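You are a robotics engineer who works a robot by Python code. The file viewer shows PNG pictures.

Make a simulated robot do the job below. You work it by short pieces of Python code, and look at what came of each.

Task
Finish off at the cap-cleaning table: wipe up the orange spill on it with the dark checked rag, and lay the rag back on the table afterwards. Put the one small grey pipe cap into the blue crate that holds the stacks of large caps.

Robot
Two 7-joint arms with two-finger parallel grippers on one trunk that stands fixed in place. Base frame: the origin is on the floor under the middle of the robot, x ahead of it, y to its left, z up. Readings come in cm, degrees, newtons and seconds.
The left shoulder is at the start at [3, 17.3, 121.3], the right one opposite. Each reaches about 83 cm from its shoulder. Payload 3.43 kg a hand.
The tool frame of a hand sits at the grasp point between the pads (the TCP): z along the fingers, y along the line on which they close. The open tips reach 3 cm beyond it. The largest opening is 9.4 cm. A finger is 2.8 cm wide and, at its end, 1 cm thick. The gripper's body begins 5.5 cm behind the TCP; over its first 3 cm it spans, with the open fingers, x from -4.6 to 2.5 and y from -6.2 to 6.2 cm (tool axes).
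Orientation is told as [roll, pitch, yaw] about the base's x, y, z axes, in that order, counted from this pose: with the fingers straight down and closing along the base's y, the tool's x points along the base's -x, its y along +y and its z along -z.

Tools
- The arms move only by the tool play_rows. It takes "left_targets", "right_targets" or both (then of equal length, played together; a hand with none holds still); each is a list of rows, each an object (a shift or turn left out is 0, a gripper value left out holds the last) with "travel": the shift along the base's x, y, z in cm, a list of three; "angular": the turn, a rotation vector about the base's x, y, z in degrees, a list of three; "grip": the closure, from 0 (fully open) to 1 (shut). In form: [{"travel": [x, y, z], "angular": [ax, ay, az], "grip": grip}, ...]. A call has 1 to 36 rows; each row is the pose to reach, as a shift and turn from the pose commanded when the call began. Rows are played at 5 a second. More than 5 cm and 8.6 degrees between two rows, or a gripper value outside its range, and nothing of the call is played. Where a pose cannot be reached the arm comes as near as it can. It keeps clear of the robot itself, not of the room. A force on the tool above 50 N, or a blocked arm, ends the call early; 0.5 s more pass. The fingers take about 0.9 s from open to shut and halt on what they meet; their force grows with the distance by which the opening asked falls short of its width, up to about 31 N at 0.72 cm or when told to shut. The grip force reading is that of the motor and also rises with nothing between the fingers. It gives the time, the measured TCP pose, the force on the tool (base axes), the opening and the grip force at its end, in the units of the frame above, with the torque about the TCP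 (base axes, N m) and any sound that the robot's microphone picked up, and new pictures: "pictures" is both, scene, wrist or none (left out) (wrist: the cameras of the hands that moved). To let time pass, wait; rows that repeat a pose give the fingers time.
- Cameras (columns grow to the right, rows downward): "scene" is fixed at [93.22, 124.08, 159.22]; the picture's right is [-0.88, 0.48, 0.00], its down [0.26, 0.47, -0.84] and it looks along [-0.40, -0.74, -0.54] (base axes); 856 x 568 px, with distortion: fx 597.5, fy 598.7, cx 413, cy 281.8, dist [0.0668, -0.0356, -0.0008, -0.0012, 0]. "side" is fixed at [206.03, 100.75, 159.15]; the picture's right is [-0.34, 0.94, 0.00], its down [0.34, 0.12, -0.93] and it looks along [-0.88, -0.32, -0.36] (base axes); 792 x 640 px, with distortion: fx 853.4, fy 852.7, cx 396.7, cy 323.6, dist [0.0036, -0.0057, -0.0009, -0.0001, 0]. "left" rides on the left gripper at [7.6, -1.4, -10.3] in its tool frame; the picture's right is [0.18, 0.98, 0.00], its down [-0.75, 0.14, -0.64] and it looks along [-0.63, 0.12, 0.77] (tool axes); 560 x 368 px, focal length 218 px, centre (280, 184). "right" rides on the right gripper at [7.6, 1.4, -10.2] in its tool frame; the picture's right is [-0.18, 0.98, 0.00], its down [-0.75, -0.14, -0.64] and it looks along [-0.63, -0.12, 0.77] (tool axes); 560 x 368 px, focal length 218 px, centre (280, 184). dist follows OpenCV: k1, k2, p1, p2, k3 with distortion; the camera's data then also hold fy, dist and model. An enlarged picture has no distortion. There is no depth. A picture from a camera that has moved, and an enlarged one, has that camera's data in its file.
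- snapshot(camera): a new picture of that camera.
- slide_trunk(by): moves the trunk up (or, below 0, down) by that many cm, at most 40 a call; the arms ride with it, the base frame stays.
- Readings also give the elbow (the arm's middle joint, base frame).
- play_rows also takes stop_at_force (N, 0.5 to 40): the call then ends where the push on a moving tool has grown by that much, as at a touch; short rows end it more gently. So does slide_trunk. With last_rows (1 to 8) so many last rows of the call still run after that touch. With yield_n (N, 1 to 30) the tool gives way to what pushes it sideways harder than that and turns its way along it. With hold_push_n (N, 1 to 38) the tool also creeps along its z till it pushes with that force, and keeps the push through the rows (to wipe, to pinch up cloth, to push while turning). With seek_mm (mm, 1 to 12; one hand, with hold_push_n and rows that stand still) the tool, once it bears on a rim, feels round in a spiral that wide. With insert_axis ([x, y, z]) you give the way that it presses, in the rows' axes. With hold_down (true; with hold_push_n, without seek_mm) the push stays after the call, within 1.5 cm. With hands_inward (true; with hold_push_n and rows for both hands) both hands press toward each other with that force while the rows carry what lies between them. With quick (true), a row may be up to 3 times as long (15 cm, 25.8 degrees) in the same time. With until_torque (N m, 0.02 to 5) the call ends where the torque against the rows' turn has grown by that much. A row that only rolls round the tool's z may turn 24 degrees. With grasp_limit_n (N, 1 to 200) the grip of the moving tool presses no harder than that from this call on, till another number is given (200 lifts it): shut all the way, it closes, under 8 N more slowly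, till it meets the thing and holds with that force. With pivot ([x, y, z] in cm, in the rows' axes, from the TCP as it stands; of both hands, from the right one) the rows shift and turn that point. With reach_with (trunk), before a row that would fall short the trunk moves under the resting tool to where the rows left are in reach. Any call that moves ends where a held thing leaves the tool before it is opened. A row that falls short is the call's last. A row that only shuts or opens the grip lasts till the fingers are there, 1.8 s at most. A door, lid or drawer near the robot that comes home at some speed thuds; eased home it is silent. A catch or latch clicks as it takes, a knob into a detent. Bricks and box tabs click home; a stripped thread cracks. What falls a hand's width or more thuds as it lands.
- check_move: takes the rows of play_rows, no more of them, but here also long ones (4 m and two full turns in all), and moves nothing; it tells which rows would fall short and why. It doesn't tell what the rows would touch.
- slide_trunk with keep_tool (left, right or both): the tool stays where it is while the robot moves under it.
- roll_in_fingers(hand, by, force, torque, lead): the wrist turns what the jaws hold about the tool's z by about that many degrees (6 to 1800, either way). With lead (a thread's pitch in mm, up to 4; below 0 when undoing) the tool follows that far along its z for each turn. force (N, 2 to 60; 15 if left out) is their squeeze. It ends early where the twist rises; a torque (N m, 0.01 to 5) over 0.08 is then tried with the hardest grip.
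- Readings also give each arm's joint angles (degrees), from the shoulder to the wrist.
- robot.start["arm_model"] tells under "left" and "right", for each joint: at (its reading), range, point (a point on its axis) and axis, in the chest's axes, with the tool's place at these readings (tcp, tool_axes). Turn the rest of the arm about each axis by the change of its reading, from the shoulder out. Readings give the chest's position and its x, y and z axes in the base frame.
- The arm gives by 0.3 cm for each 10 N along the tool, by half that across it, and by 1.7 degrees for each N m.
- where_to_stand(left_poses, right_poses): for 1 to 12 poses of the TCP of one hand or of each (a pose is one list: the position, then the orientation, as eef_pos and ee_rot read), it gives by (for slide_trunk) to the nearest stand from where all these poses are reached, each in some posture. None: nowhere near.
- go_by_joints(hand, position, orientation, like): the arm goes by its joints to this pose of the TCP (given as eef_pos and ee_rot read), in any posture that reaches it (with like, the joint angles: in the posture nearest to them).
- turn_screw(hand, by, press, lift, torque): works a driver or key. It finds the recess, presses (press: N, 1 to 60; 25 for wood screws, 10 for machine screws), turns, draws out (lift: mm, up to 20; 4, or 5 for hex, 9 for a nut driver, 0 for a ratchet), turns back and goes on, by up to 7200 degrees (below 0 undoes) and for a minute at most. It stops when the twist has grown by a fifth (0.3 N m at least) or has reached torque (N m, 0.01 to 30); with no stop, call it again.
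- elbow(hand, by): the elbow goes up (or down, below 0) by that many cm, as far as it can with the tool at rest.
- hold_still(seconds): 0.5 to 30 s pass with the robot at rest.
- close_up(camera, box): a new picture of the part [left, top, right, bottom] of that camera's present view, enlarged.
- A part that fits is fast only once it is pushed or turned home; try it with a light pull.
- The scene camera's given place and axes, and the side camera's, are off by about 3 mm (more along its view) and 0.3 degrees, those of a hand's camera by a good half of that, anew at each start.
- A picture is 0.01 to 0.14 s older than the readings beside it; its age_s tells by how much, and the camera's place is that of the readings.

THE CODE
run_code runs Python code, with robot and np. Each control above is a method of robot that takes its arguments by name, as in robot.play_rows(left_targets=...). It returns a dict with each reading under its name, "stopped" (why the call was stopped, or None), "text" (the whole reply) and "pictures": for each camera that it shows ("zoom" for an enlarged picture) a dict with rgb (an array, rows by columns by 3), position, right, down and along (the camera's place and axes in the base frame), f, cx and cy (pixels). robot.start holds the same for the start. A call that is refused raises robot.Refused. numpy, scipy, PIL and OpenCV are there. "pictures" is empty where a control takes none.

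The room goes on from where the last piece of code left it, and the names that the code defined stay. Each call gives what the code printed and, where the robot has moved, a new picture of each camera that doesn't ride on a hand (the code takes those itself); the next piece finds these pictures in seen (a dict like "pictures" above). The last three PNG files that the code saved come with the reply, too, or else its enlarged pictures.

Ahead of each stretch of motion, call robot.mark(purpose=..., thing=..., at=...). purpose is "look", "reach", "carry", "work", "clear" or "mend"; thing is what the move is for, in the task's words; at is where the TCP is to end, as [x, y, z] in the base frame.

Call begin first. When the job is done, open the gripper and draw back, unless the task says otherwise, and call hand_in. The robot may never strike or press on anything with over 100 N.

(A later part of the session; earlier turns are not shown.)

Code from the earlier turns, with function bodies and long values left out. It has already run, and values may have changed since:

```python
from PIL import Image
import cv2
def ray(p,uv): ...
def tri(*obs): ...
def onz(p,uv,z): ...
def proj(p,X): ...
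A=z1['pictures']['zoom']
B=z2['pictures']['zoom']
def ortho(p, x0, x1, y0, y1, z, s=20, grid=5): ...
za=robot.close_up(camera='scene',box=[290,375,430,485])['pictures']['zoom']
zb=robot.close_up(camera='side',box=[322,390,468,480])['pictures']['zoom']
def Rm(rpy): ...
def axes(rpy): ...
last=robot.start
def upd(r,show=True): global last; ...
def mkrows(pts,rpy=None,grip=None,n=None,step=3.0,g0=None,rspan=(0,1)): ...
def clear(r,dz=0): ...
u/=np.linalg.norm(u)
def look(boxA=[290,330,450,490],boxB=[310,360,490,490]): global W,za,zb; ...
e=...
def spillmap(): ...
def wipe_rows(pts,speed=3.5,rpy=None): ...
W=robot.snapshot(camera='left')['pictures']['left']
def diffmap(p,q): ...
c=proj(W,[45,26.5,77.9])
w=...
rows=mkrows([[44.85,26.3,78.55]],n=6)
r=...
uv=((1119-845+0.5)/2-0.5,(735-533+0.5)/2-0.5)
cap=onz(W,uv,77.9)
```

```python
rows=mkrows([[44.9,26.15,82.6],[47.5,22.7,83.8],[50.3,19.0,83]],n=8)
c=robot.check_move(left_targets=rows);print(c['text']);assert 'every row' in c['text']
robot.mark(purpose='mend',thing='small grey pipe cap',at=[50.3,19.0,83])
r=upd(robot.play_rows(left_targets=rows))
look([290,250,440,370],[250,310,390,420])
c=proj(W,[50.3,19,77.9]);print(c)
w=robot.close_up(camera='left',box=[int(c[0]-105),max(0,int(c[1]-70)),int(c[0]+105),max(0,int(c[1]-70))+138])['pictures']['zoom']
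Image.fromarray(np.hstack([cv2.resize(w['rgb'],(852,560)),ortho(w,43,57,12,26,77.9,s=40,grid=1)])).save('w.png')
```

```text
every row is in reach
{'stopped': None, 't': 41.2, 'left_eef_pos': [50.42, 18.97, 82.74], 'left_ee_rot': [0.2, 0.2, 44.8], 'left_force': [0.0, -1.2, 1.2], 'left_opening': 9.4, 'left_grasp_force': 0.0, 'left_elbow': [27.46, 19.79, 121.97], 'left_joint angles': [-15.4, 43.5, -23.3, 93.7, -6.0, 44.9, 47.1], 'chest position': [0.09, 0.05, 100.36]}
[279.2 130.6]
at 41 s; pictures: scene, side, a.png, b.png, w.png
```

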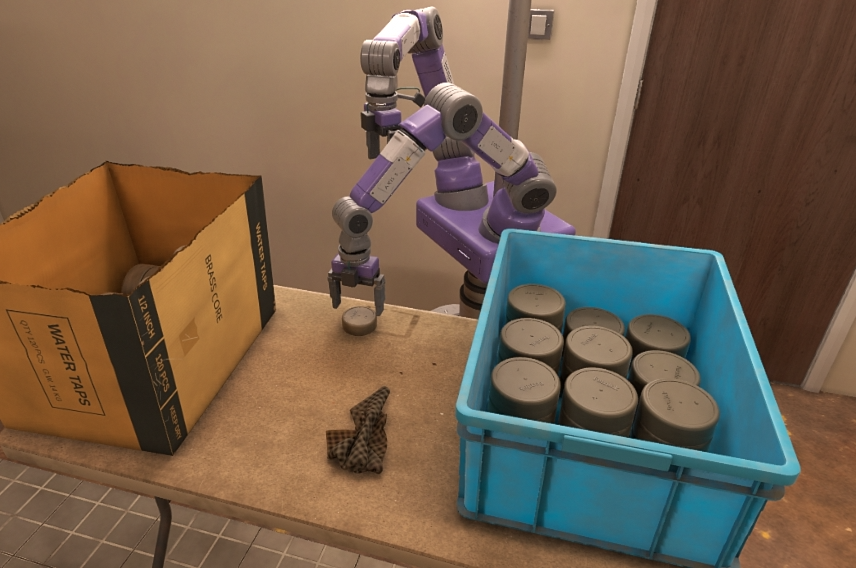

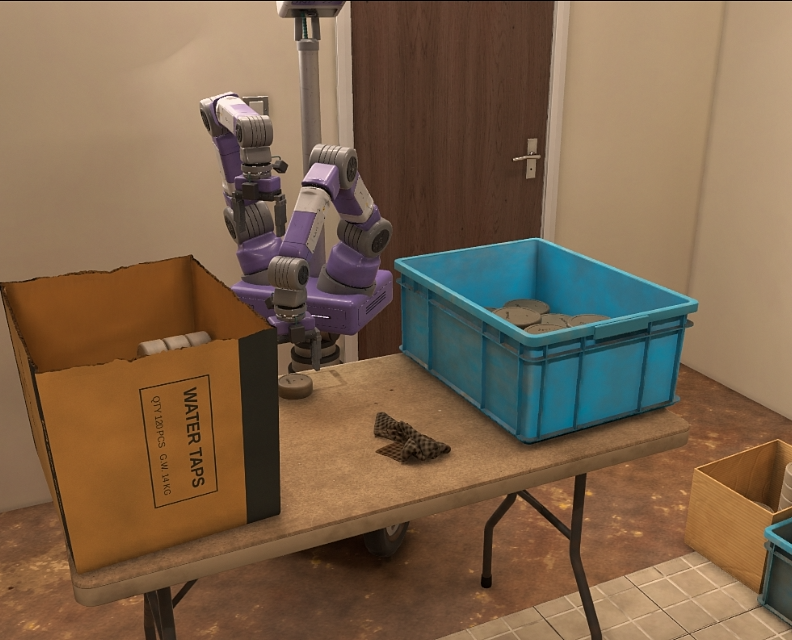

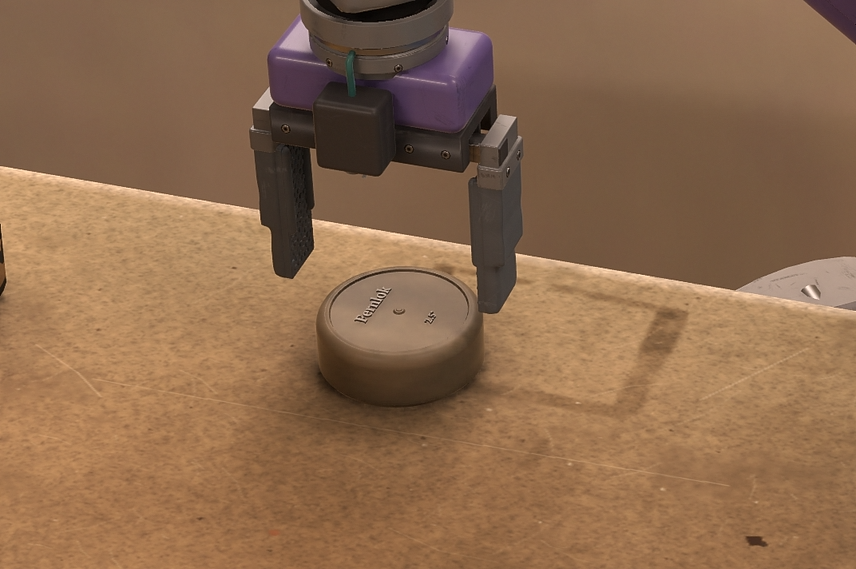

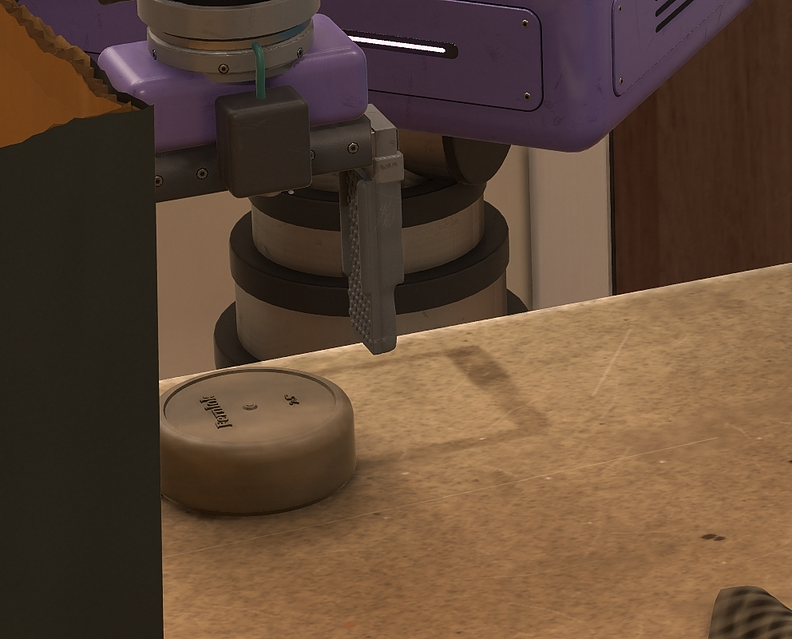

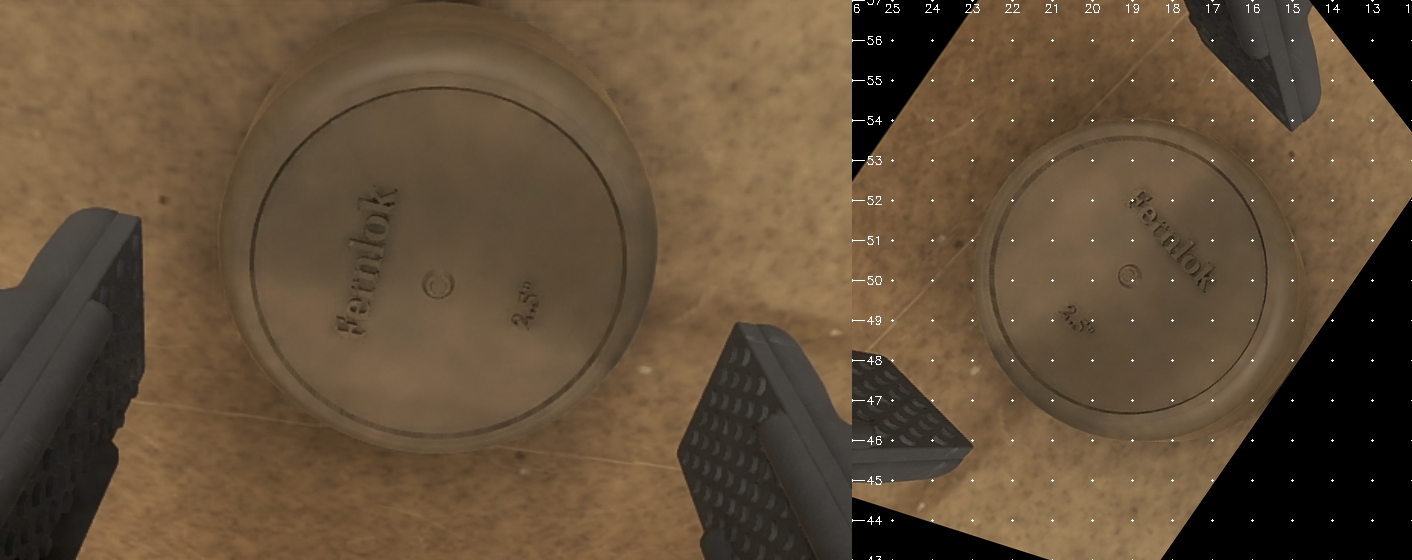

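```python
robot.mark(purpose='reach',thing='small grey pipe cap',at=[50.15,19.1,78.5])
rows=mkrows([[50.2,19.08,81.2],[50.15,19.1,78.5]],n=5)
r=upd(robot.play_rows(left_targets=rows,stop_at_force=8))
if r['stopped'] is None:
    r=upd(robot.play_rows(left_targets=[{'grip':1.0}]))
look([290,250,440,370],[250,310,390,420])
```

```text
{'stopped': None, 't': 43.4, 'left_eef_pos': [49.96, 19.38, 78.67], 'left_ee_rot': [0.2, 0.1, 44.8], 'left_force': [0.3, 0.3, -0.5], 'left_opening': 9.4, 'left_grasp_force': 0.1, 'left_elbow': [28.74, 19.61, 120.38], 'left_joint angles': [-13.1, 47.5, -22.7, 95.1, -5.5, 39.0, 46.4], 'chest position': [0.07, 0.05, 100.36]}
{'stopped': None, 't': 44.6, 'left_eef_pos': [50.0, 19.36, 78.66], 'left_ee_rot': [0.2, 0.1, 44.8], 'left_force': [-0.1, -0.4, -1.1], 'left_opening': 8.1, 'left_grasp_force': 31.2, 'left_elbow': [28.53, 19.88, 120.17], 'left_joint angles': [-13.1, 47.6, -22.7, 95.0, -5.5, 39.1, 46.4], 'chest position': [0.08, 0.05, 100.36]}
at 45 s; pictures: scene, side, w.png, a.png, b.png
```

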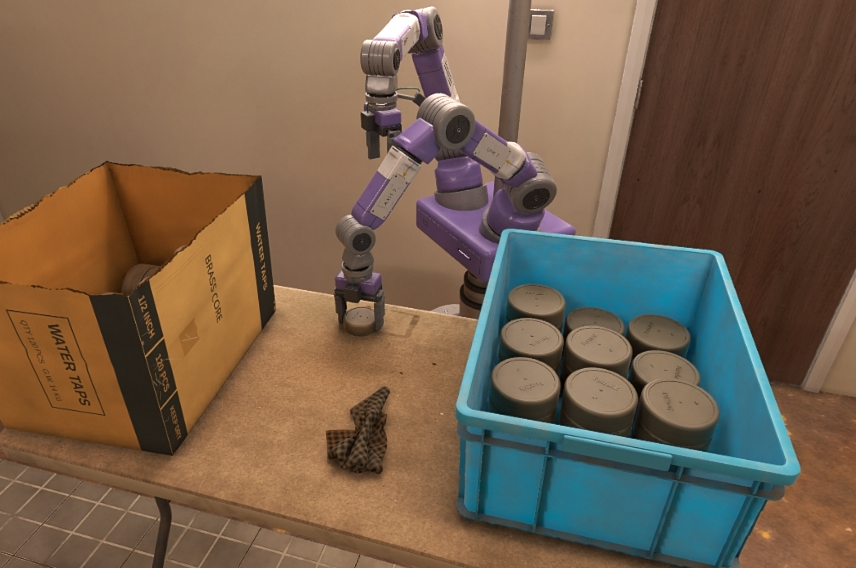

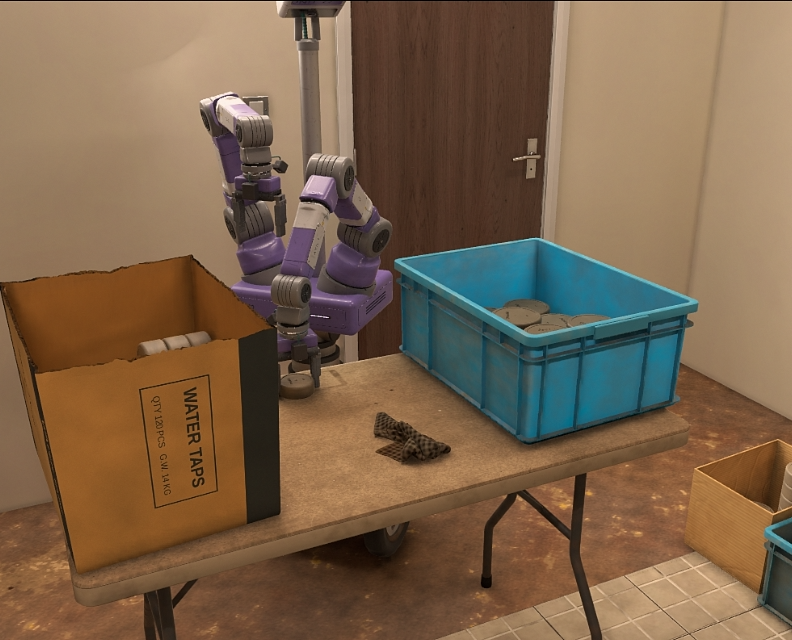

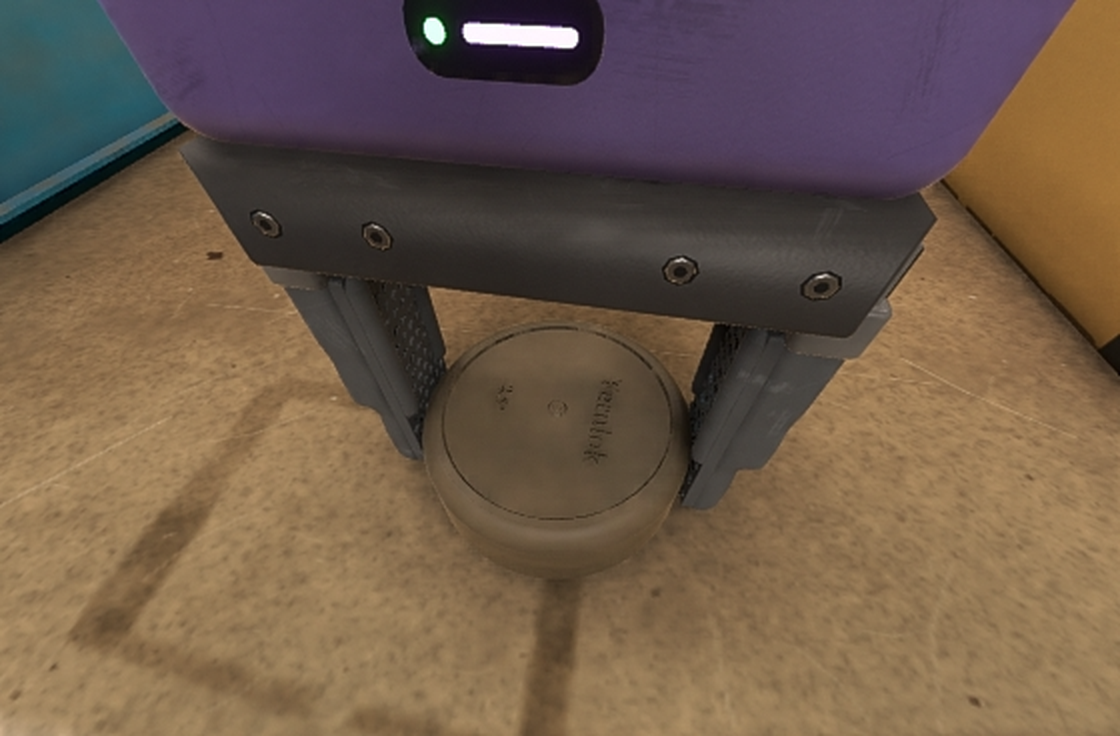

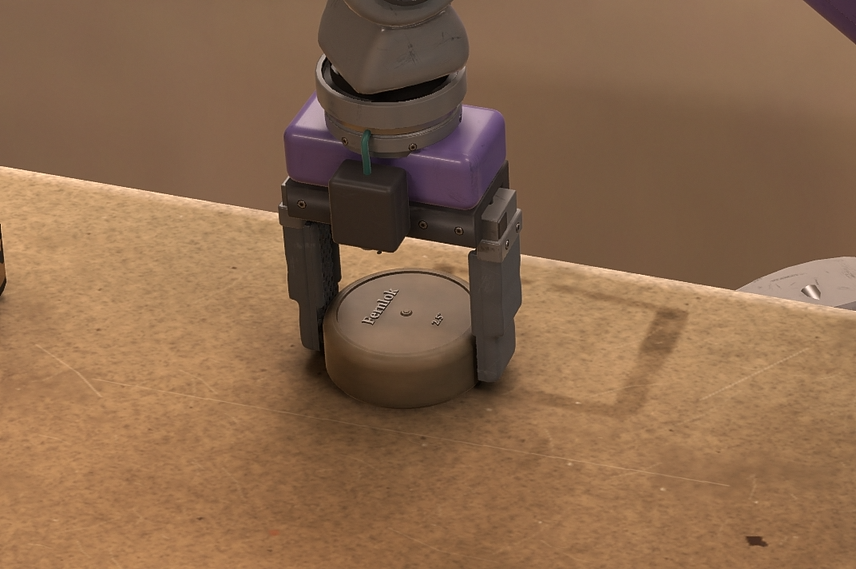

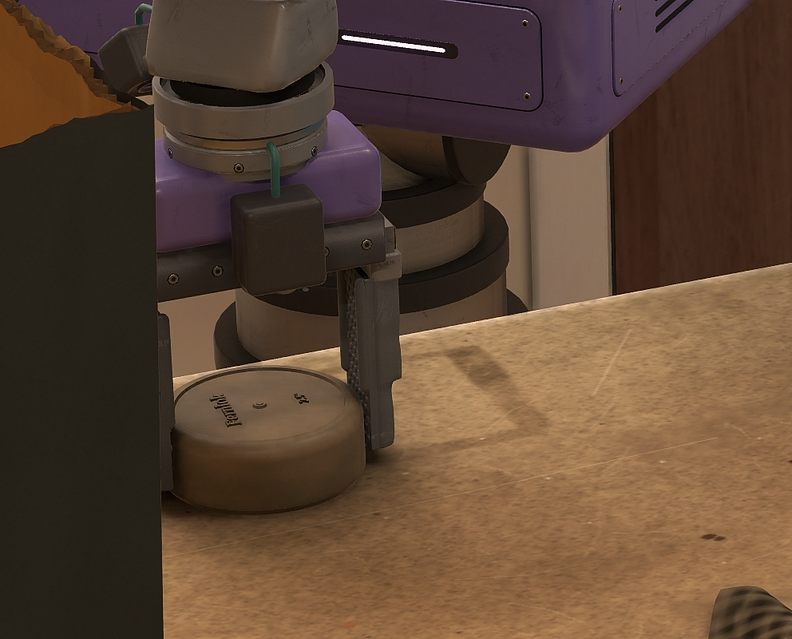

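```python
rows=mkrows([[49.7,20.2,84],[46.5,28,98],[39.5,39,107.5],[29.5,52,108],[21,60.8,103.5],[19.6,62.3,97]],[0,0,50],step=4.2)
c=robot.check_move(left_targets=rows);print(len(rows),c['text']);assert 'every row' in c['text']
robot.mark(purpose='carry',thing='small grey pipe cap',at=[19.6,62.3,91.9])
r=upd(robot.play_rows(left_targets=rows))
print(clear(r));look([490,240,720,440],[450,220,630,350])
```

```text
27 every row is in reach
{'stopped': None, 't': 50.4, 'left_eef_pos': [19.87, 62.26, 96.96], 'left_ee_rot': [-0.3, 0.1, 49.9], 'left_force': [0.2, 0.3, 0.1], 'left_opening': 8.1, 'left_grasp_force': 30.8, 'left_elbow': [11.37, 34.65, 126.19], 'left_joint angles': [28.1, 15.7, -47.4, 84.0, 6.4, 66.2, -24.3], 'chest position': [0.09, 0.06, 100.36]}
([19.5, 24.3, 21.1], 'wrist dist', 51.0)
at 50 s; pictures: scene, side, w.png, a.png, b.png
```

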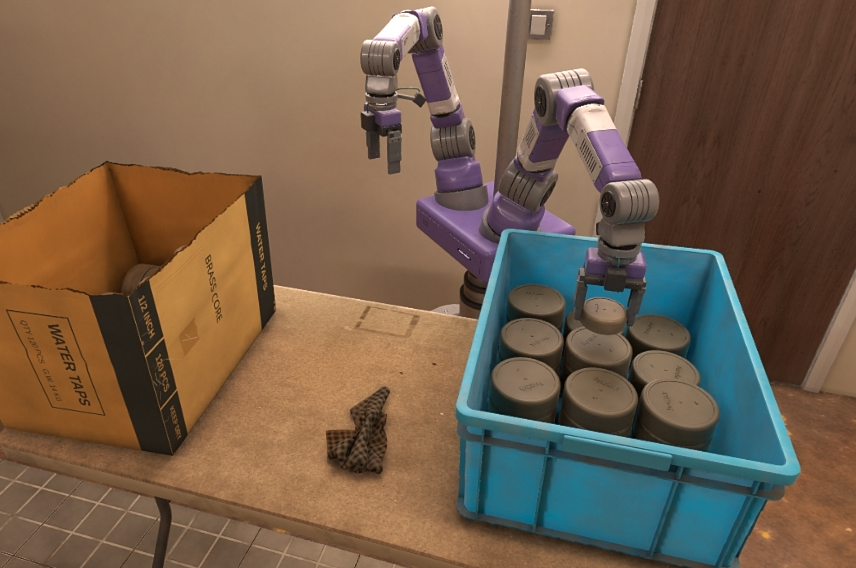

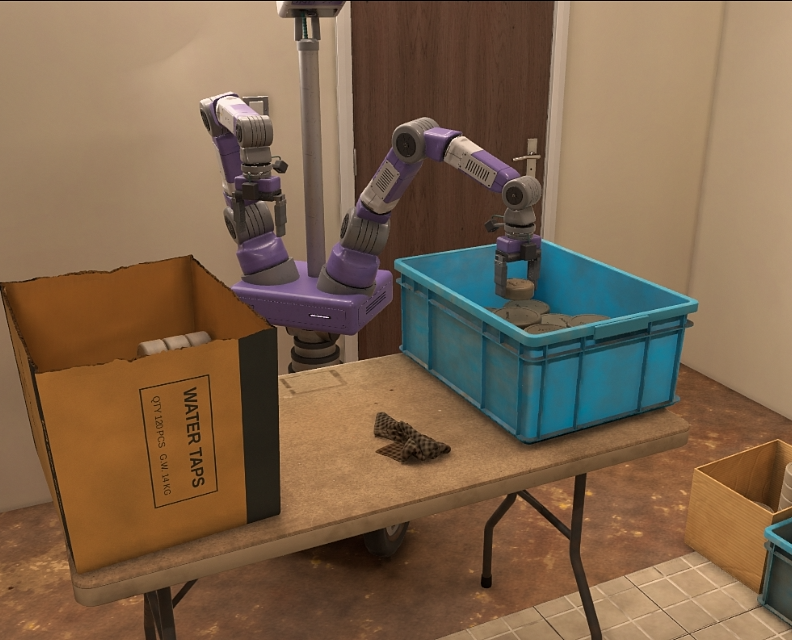

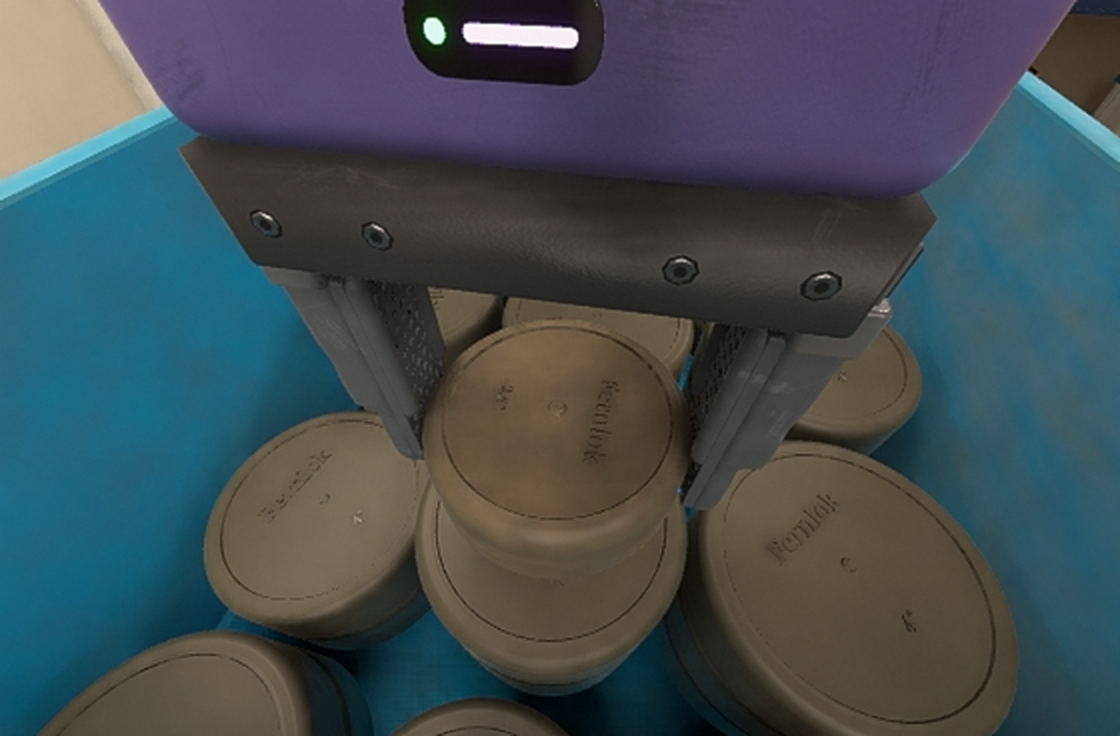

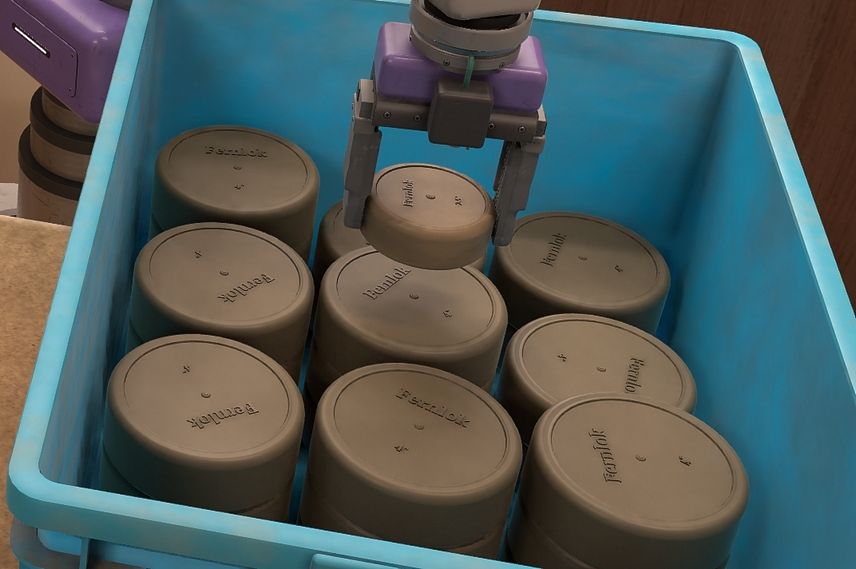

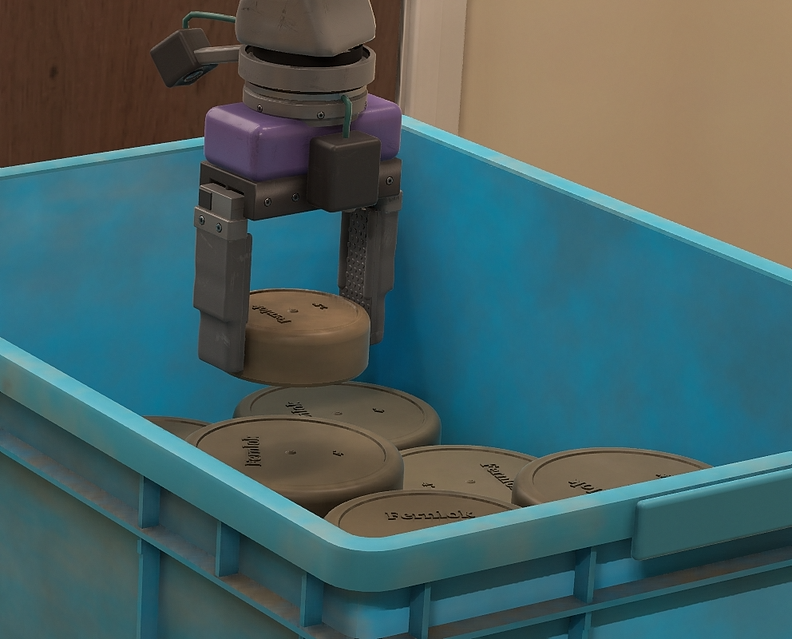

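```python
a=tri((za,(430,197)),(zb,(294,310)))[0];b=tri((za,(414,296)),(zb,(291,452)))[0];print(a,b)
dxy=(b-a)[:2];gap=a[2]-2.9-b[2];print(dxy,gap)
assert np.abs(dxy).max()<1.5
zs=[0.15*gap,0.45*gap,0.75*gap,gap-0.6,gap-0.35,gap-0.15,gap,gap+0.15,gap+0.3,gap+0.45,gap+0.6]
rows=[{'travel':[float(dxy[0]*min(1,z/(0.7*gap))),float(dxy[1]*min(1,z/(0.7*gap))),float(-z)]} for z in zs]
robot.mark(purpose='carry',thing='small grey pipe cap',at=(np.array(last['left_eef_pos'])+[dxy[0],dxy[1],-gap]).round(1).tolist())
r=upd(robot.play_rows(left_targets=rows,stop_at_force=3))
look([490,240,720,440],[450,220,630,350])
```

```text
[20.36 62.82 96.46] [20.06 62.97 88.42]
[-0.3   0.15] 5.139999999999986
{'stopped': "stopped in row 9 (left hand): the force on the tool changed by as much as was asked; the commanded pose now lies on the row's line, as far along as the tool got", 't': 53.6, 'left_eef_pos': [19.36, 62.37, 91.98], 'left_ee_rot': [-0.3, 0.0, 49.9], 'left_force': [0.8, 0.2, 0.7], 'left_opening': 8.1, 'left_grasp_force': 30.7, 'left_elbow': [12.78, 36.02, 124.76], 'left_joint angles': [31.9, 19.6, -45.9, 88.2, 10.1, 58.8, -27.7], 'chest position': [0.08, 0.05, 100.36]}
at 54 s; pictures: scene, side, w.png, a.png, b.png
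```

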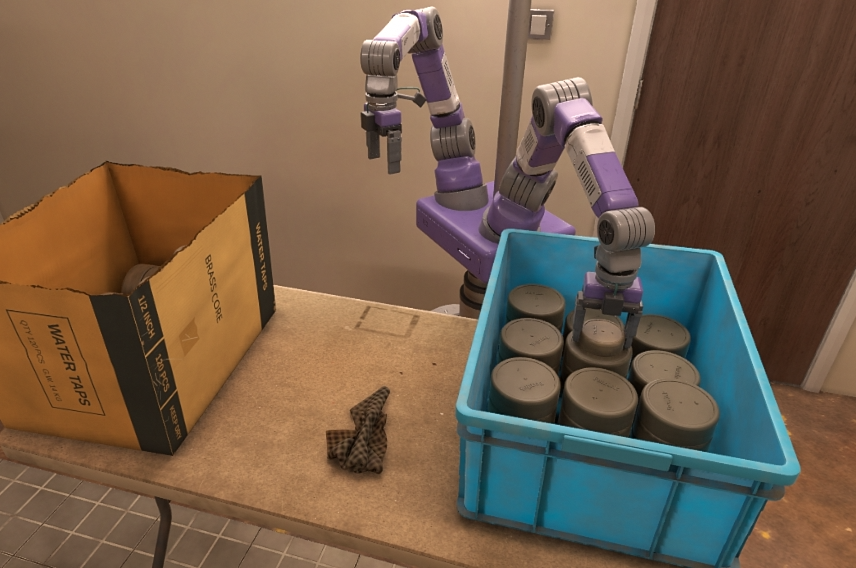

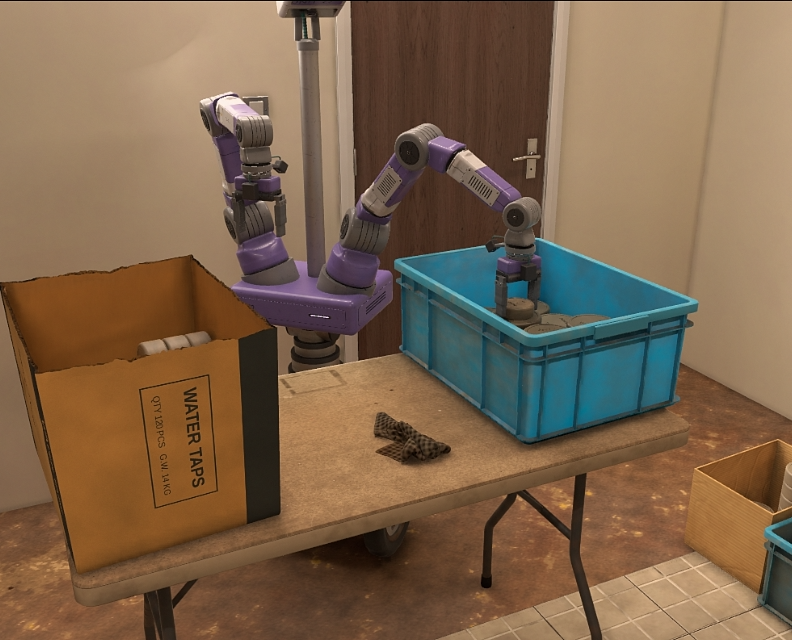

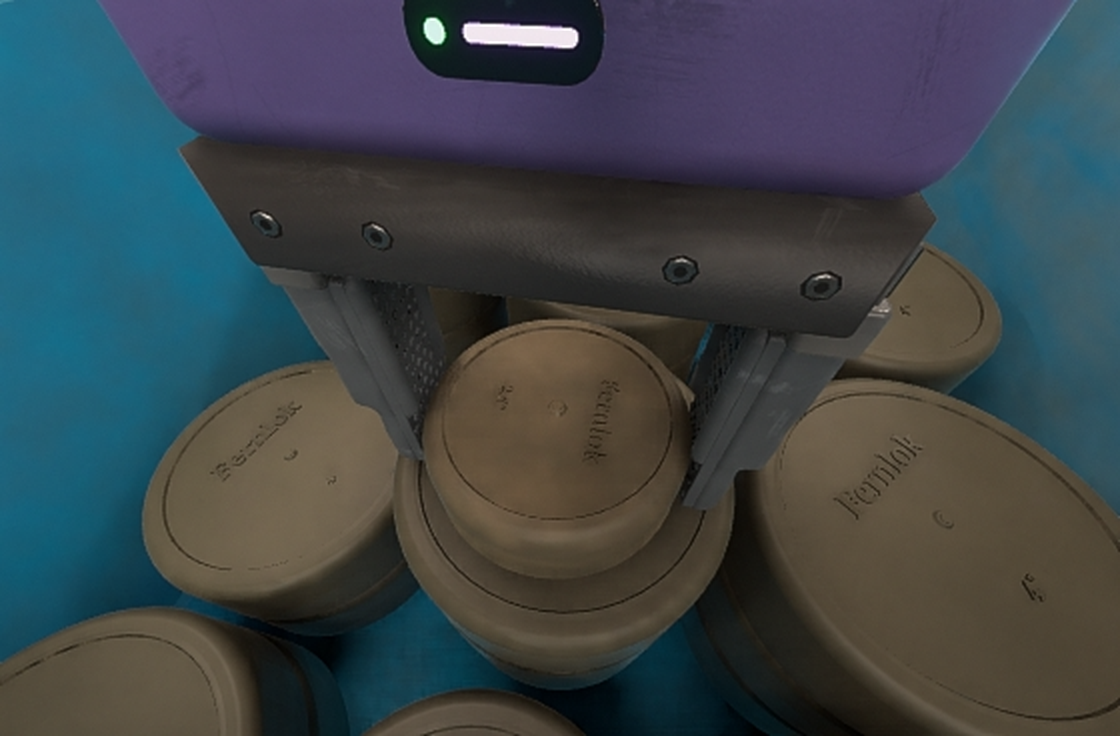

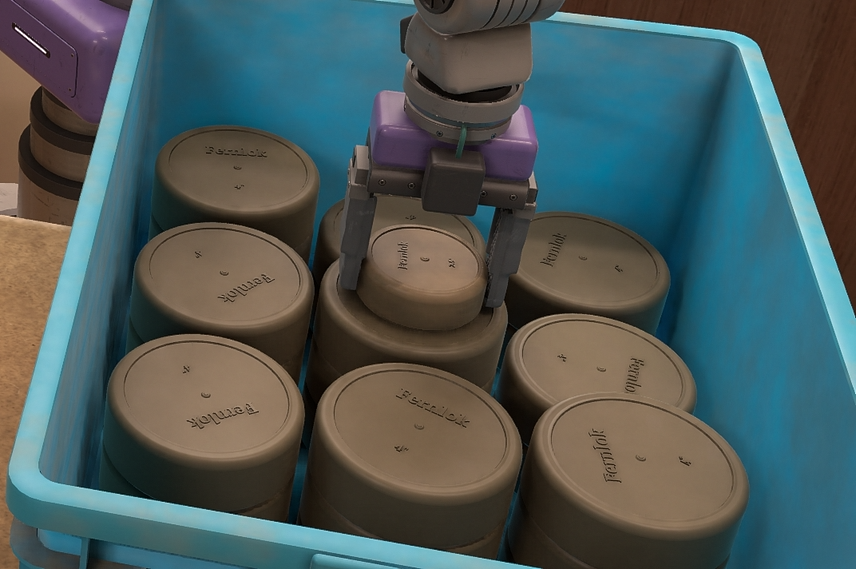

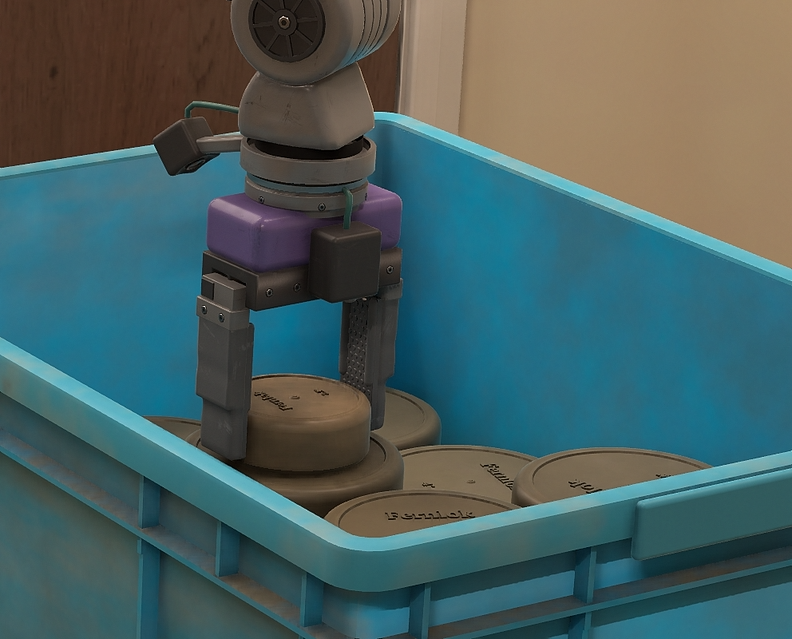

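```python
rows=mkrows([[19.36,62.37,99],[21,58,113]],step=4)
c=robot.check_move(left_targets=rows);print(len(rows),c['text']);assert 'every row' in c['text']
robot.mark(purpose='clear',thing='small grey pipe cap',at=[21,58,113])
r=upd(robot.play_rows(left_targets=[{'grip':0.0}]))
assert r['left_opening']>9.2
r=upd(robot.play_rows(left_targets=rows))
A4=robot.close_up(camera='scene',box=[280,290,460,490])['pictures']['zoom']
B4=robot.close_up(camera='side',box=[280,350,480,490])['pictures']['zoom']
C4=robot.close_up(camera='scene',box=[440,210,810,500])['pictures']['zoom']
Image.fromarray(A4['rgb']).save('a.png');Image.fromarray(C4['rgb']).save('c.png')
Image.fromarray(np.hstack([ortho(diffmap(A,A4),50,80,25,62,75.1,s=18),ortho(diffmap(B,B4),50,80,25,62,75.1,s=18)])).save('o.png')
```

```text
9 every row is in reach
{'stopped': None, 't': 54.4, 'left_eef_pos': [19.36, 62.37, 91.98], 'left_ee_rot': [-0.3, 0.1, 49.9], 'left_force': [-0.8, 0.0, 1.1], 'left_opening': 9.41, 'left_grasp_force': 0.1, 'left_elbow': [12.78, 36.02, 124.76], 'left_joint angles': [31.9, 19.6, -45.9, 88.2, 10.1, 58.8, -27.6], 'chest position': [0.08, 0.05, 100.36]}
{'stopped': None, 't': 56.7, 'left_eef_pos': [21.14, 57.96, 113.13], 'left_ee_rot': [-0.2, 0.0, 49.9], 'left_force': [0.8, -0.4, 0.5], 'left_opening': 9.41, 'left_grasp_force': 0.1, 'left_elbow': [7.19, 31.78, 128.97], 'left_joint angles': [16.7, 4.6, -43.9, 67.3, -6.4, 91.9, -11.4], 'chest position': [0.08, 0.05, 100.36]}
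at 57 s; pictures: scene, side, a.png, c.png, o.png
```

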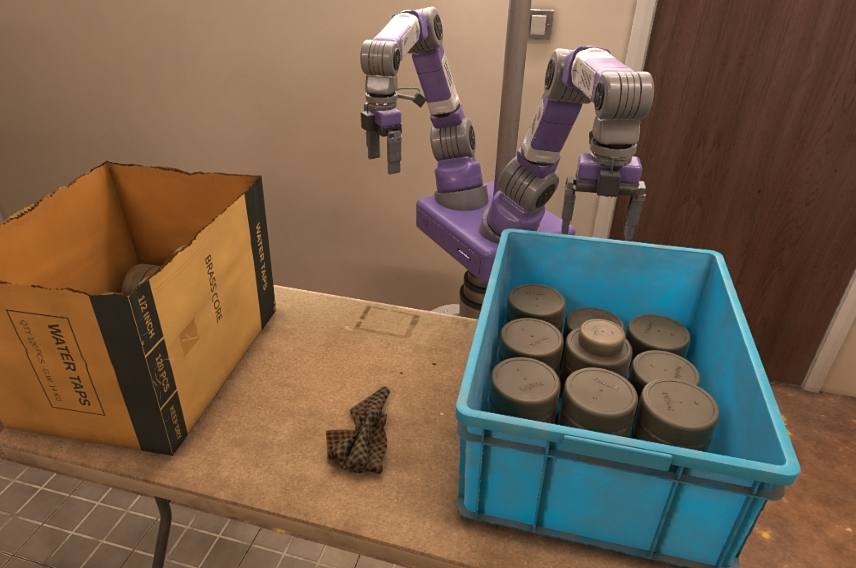

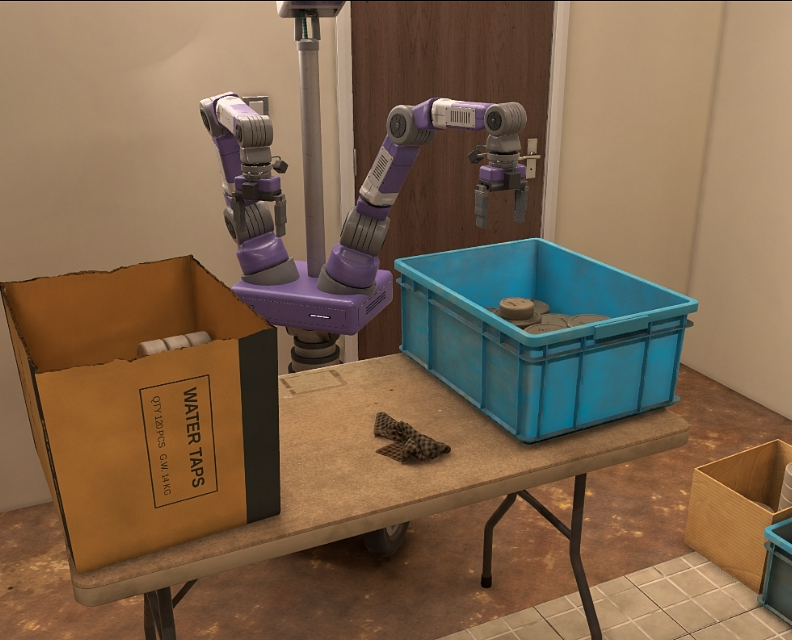

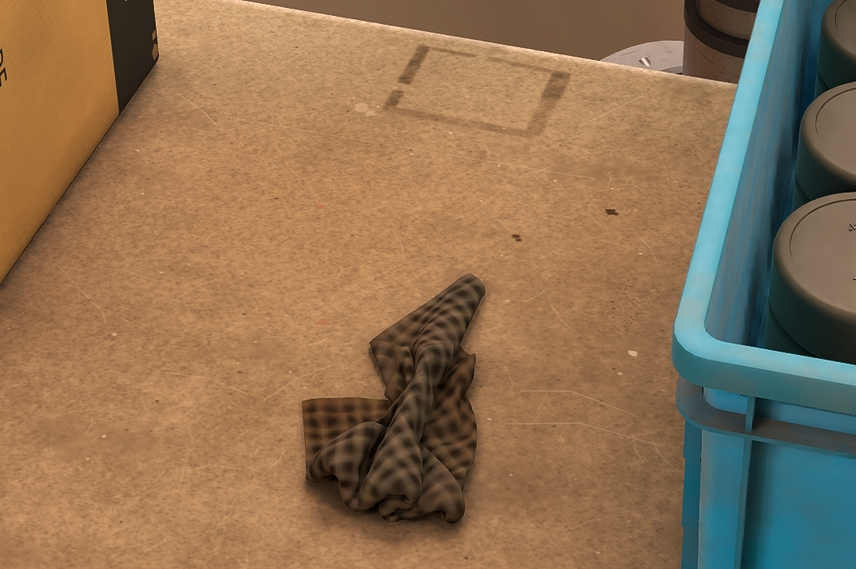

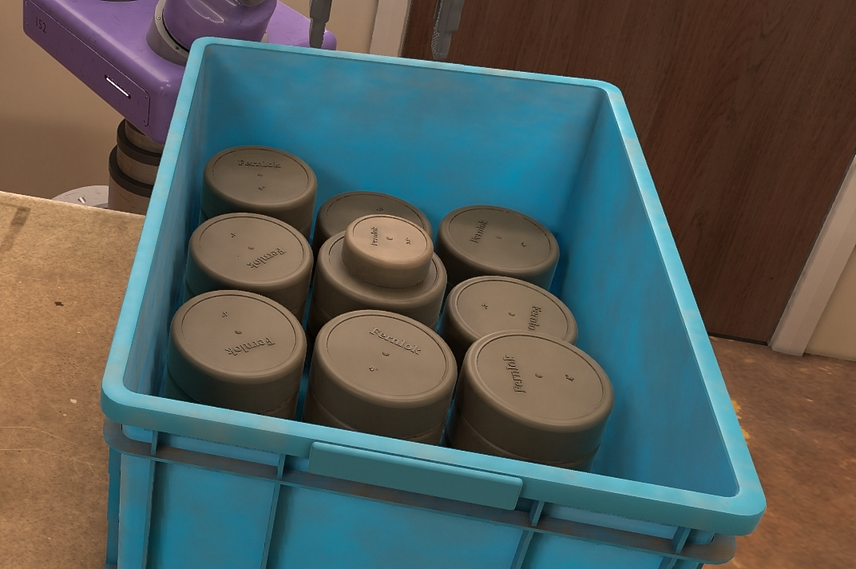

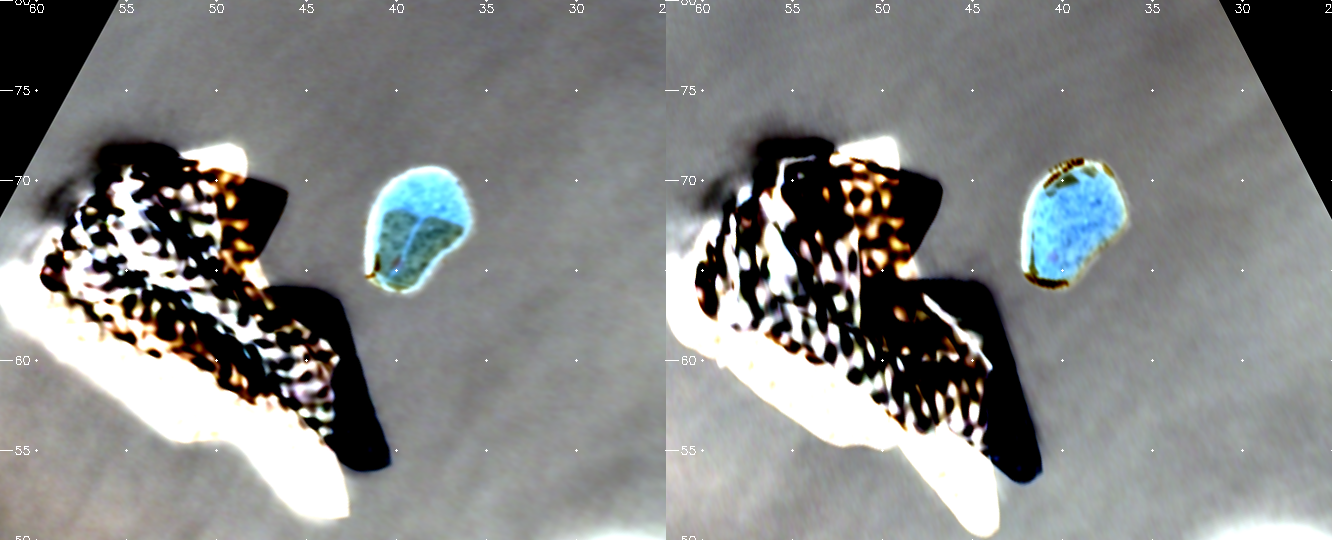

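Request:
hand_in()

```text
Handed in.
```

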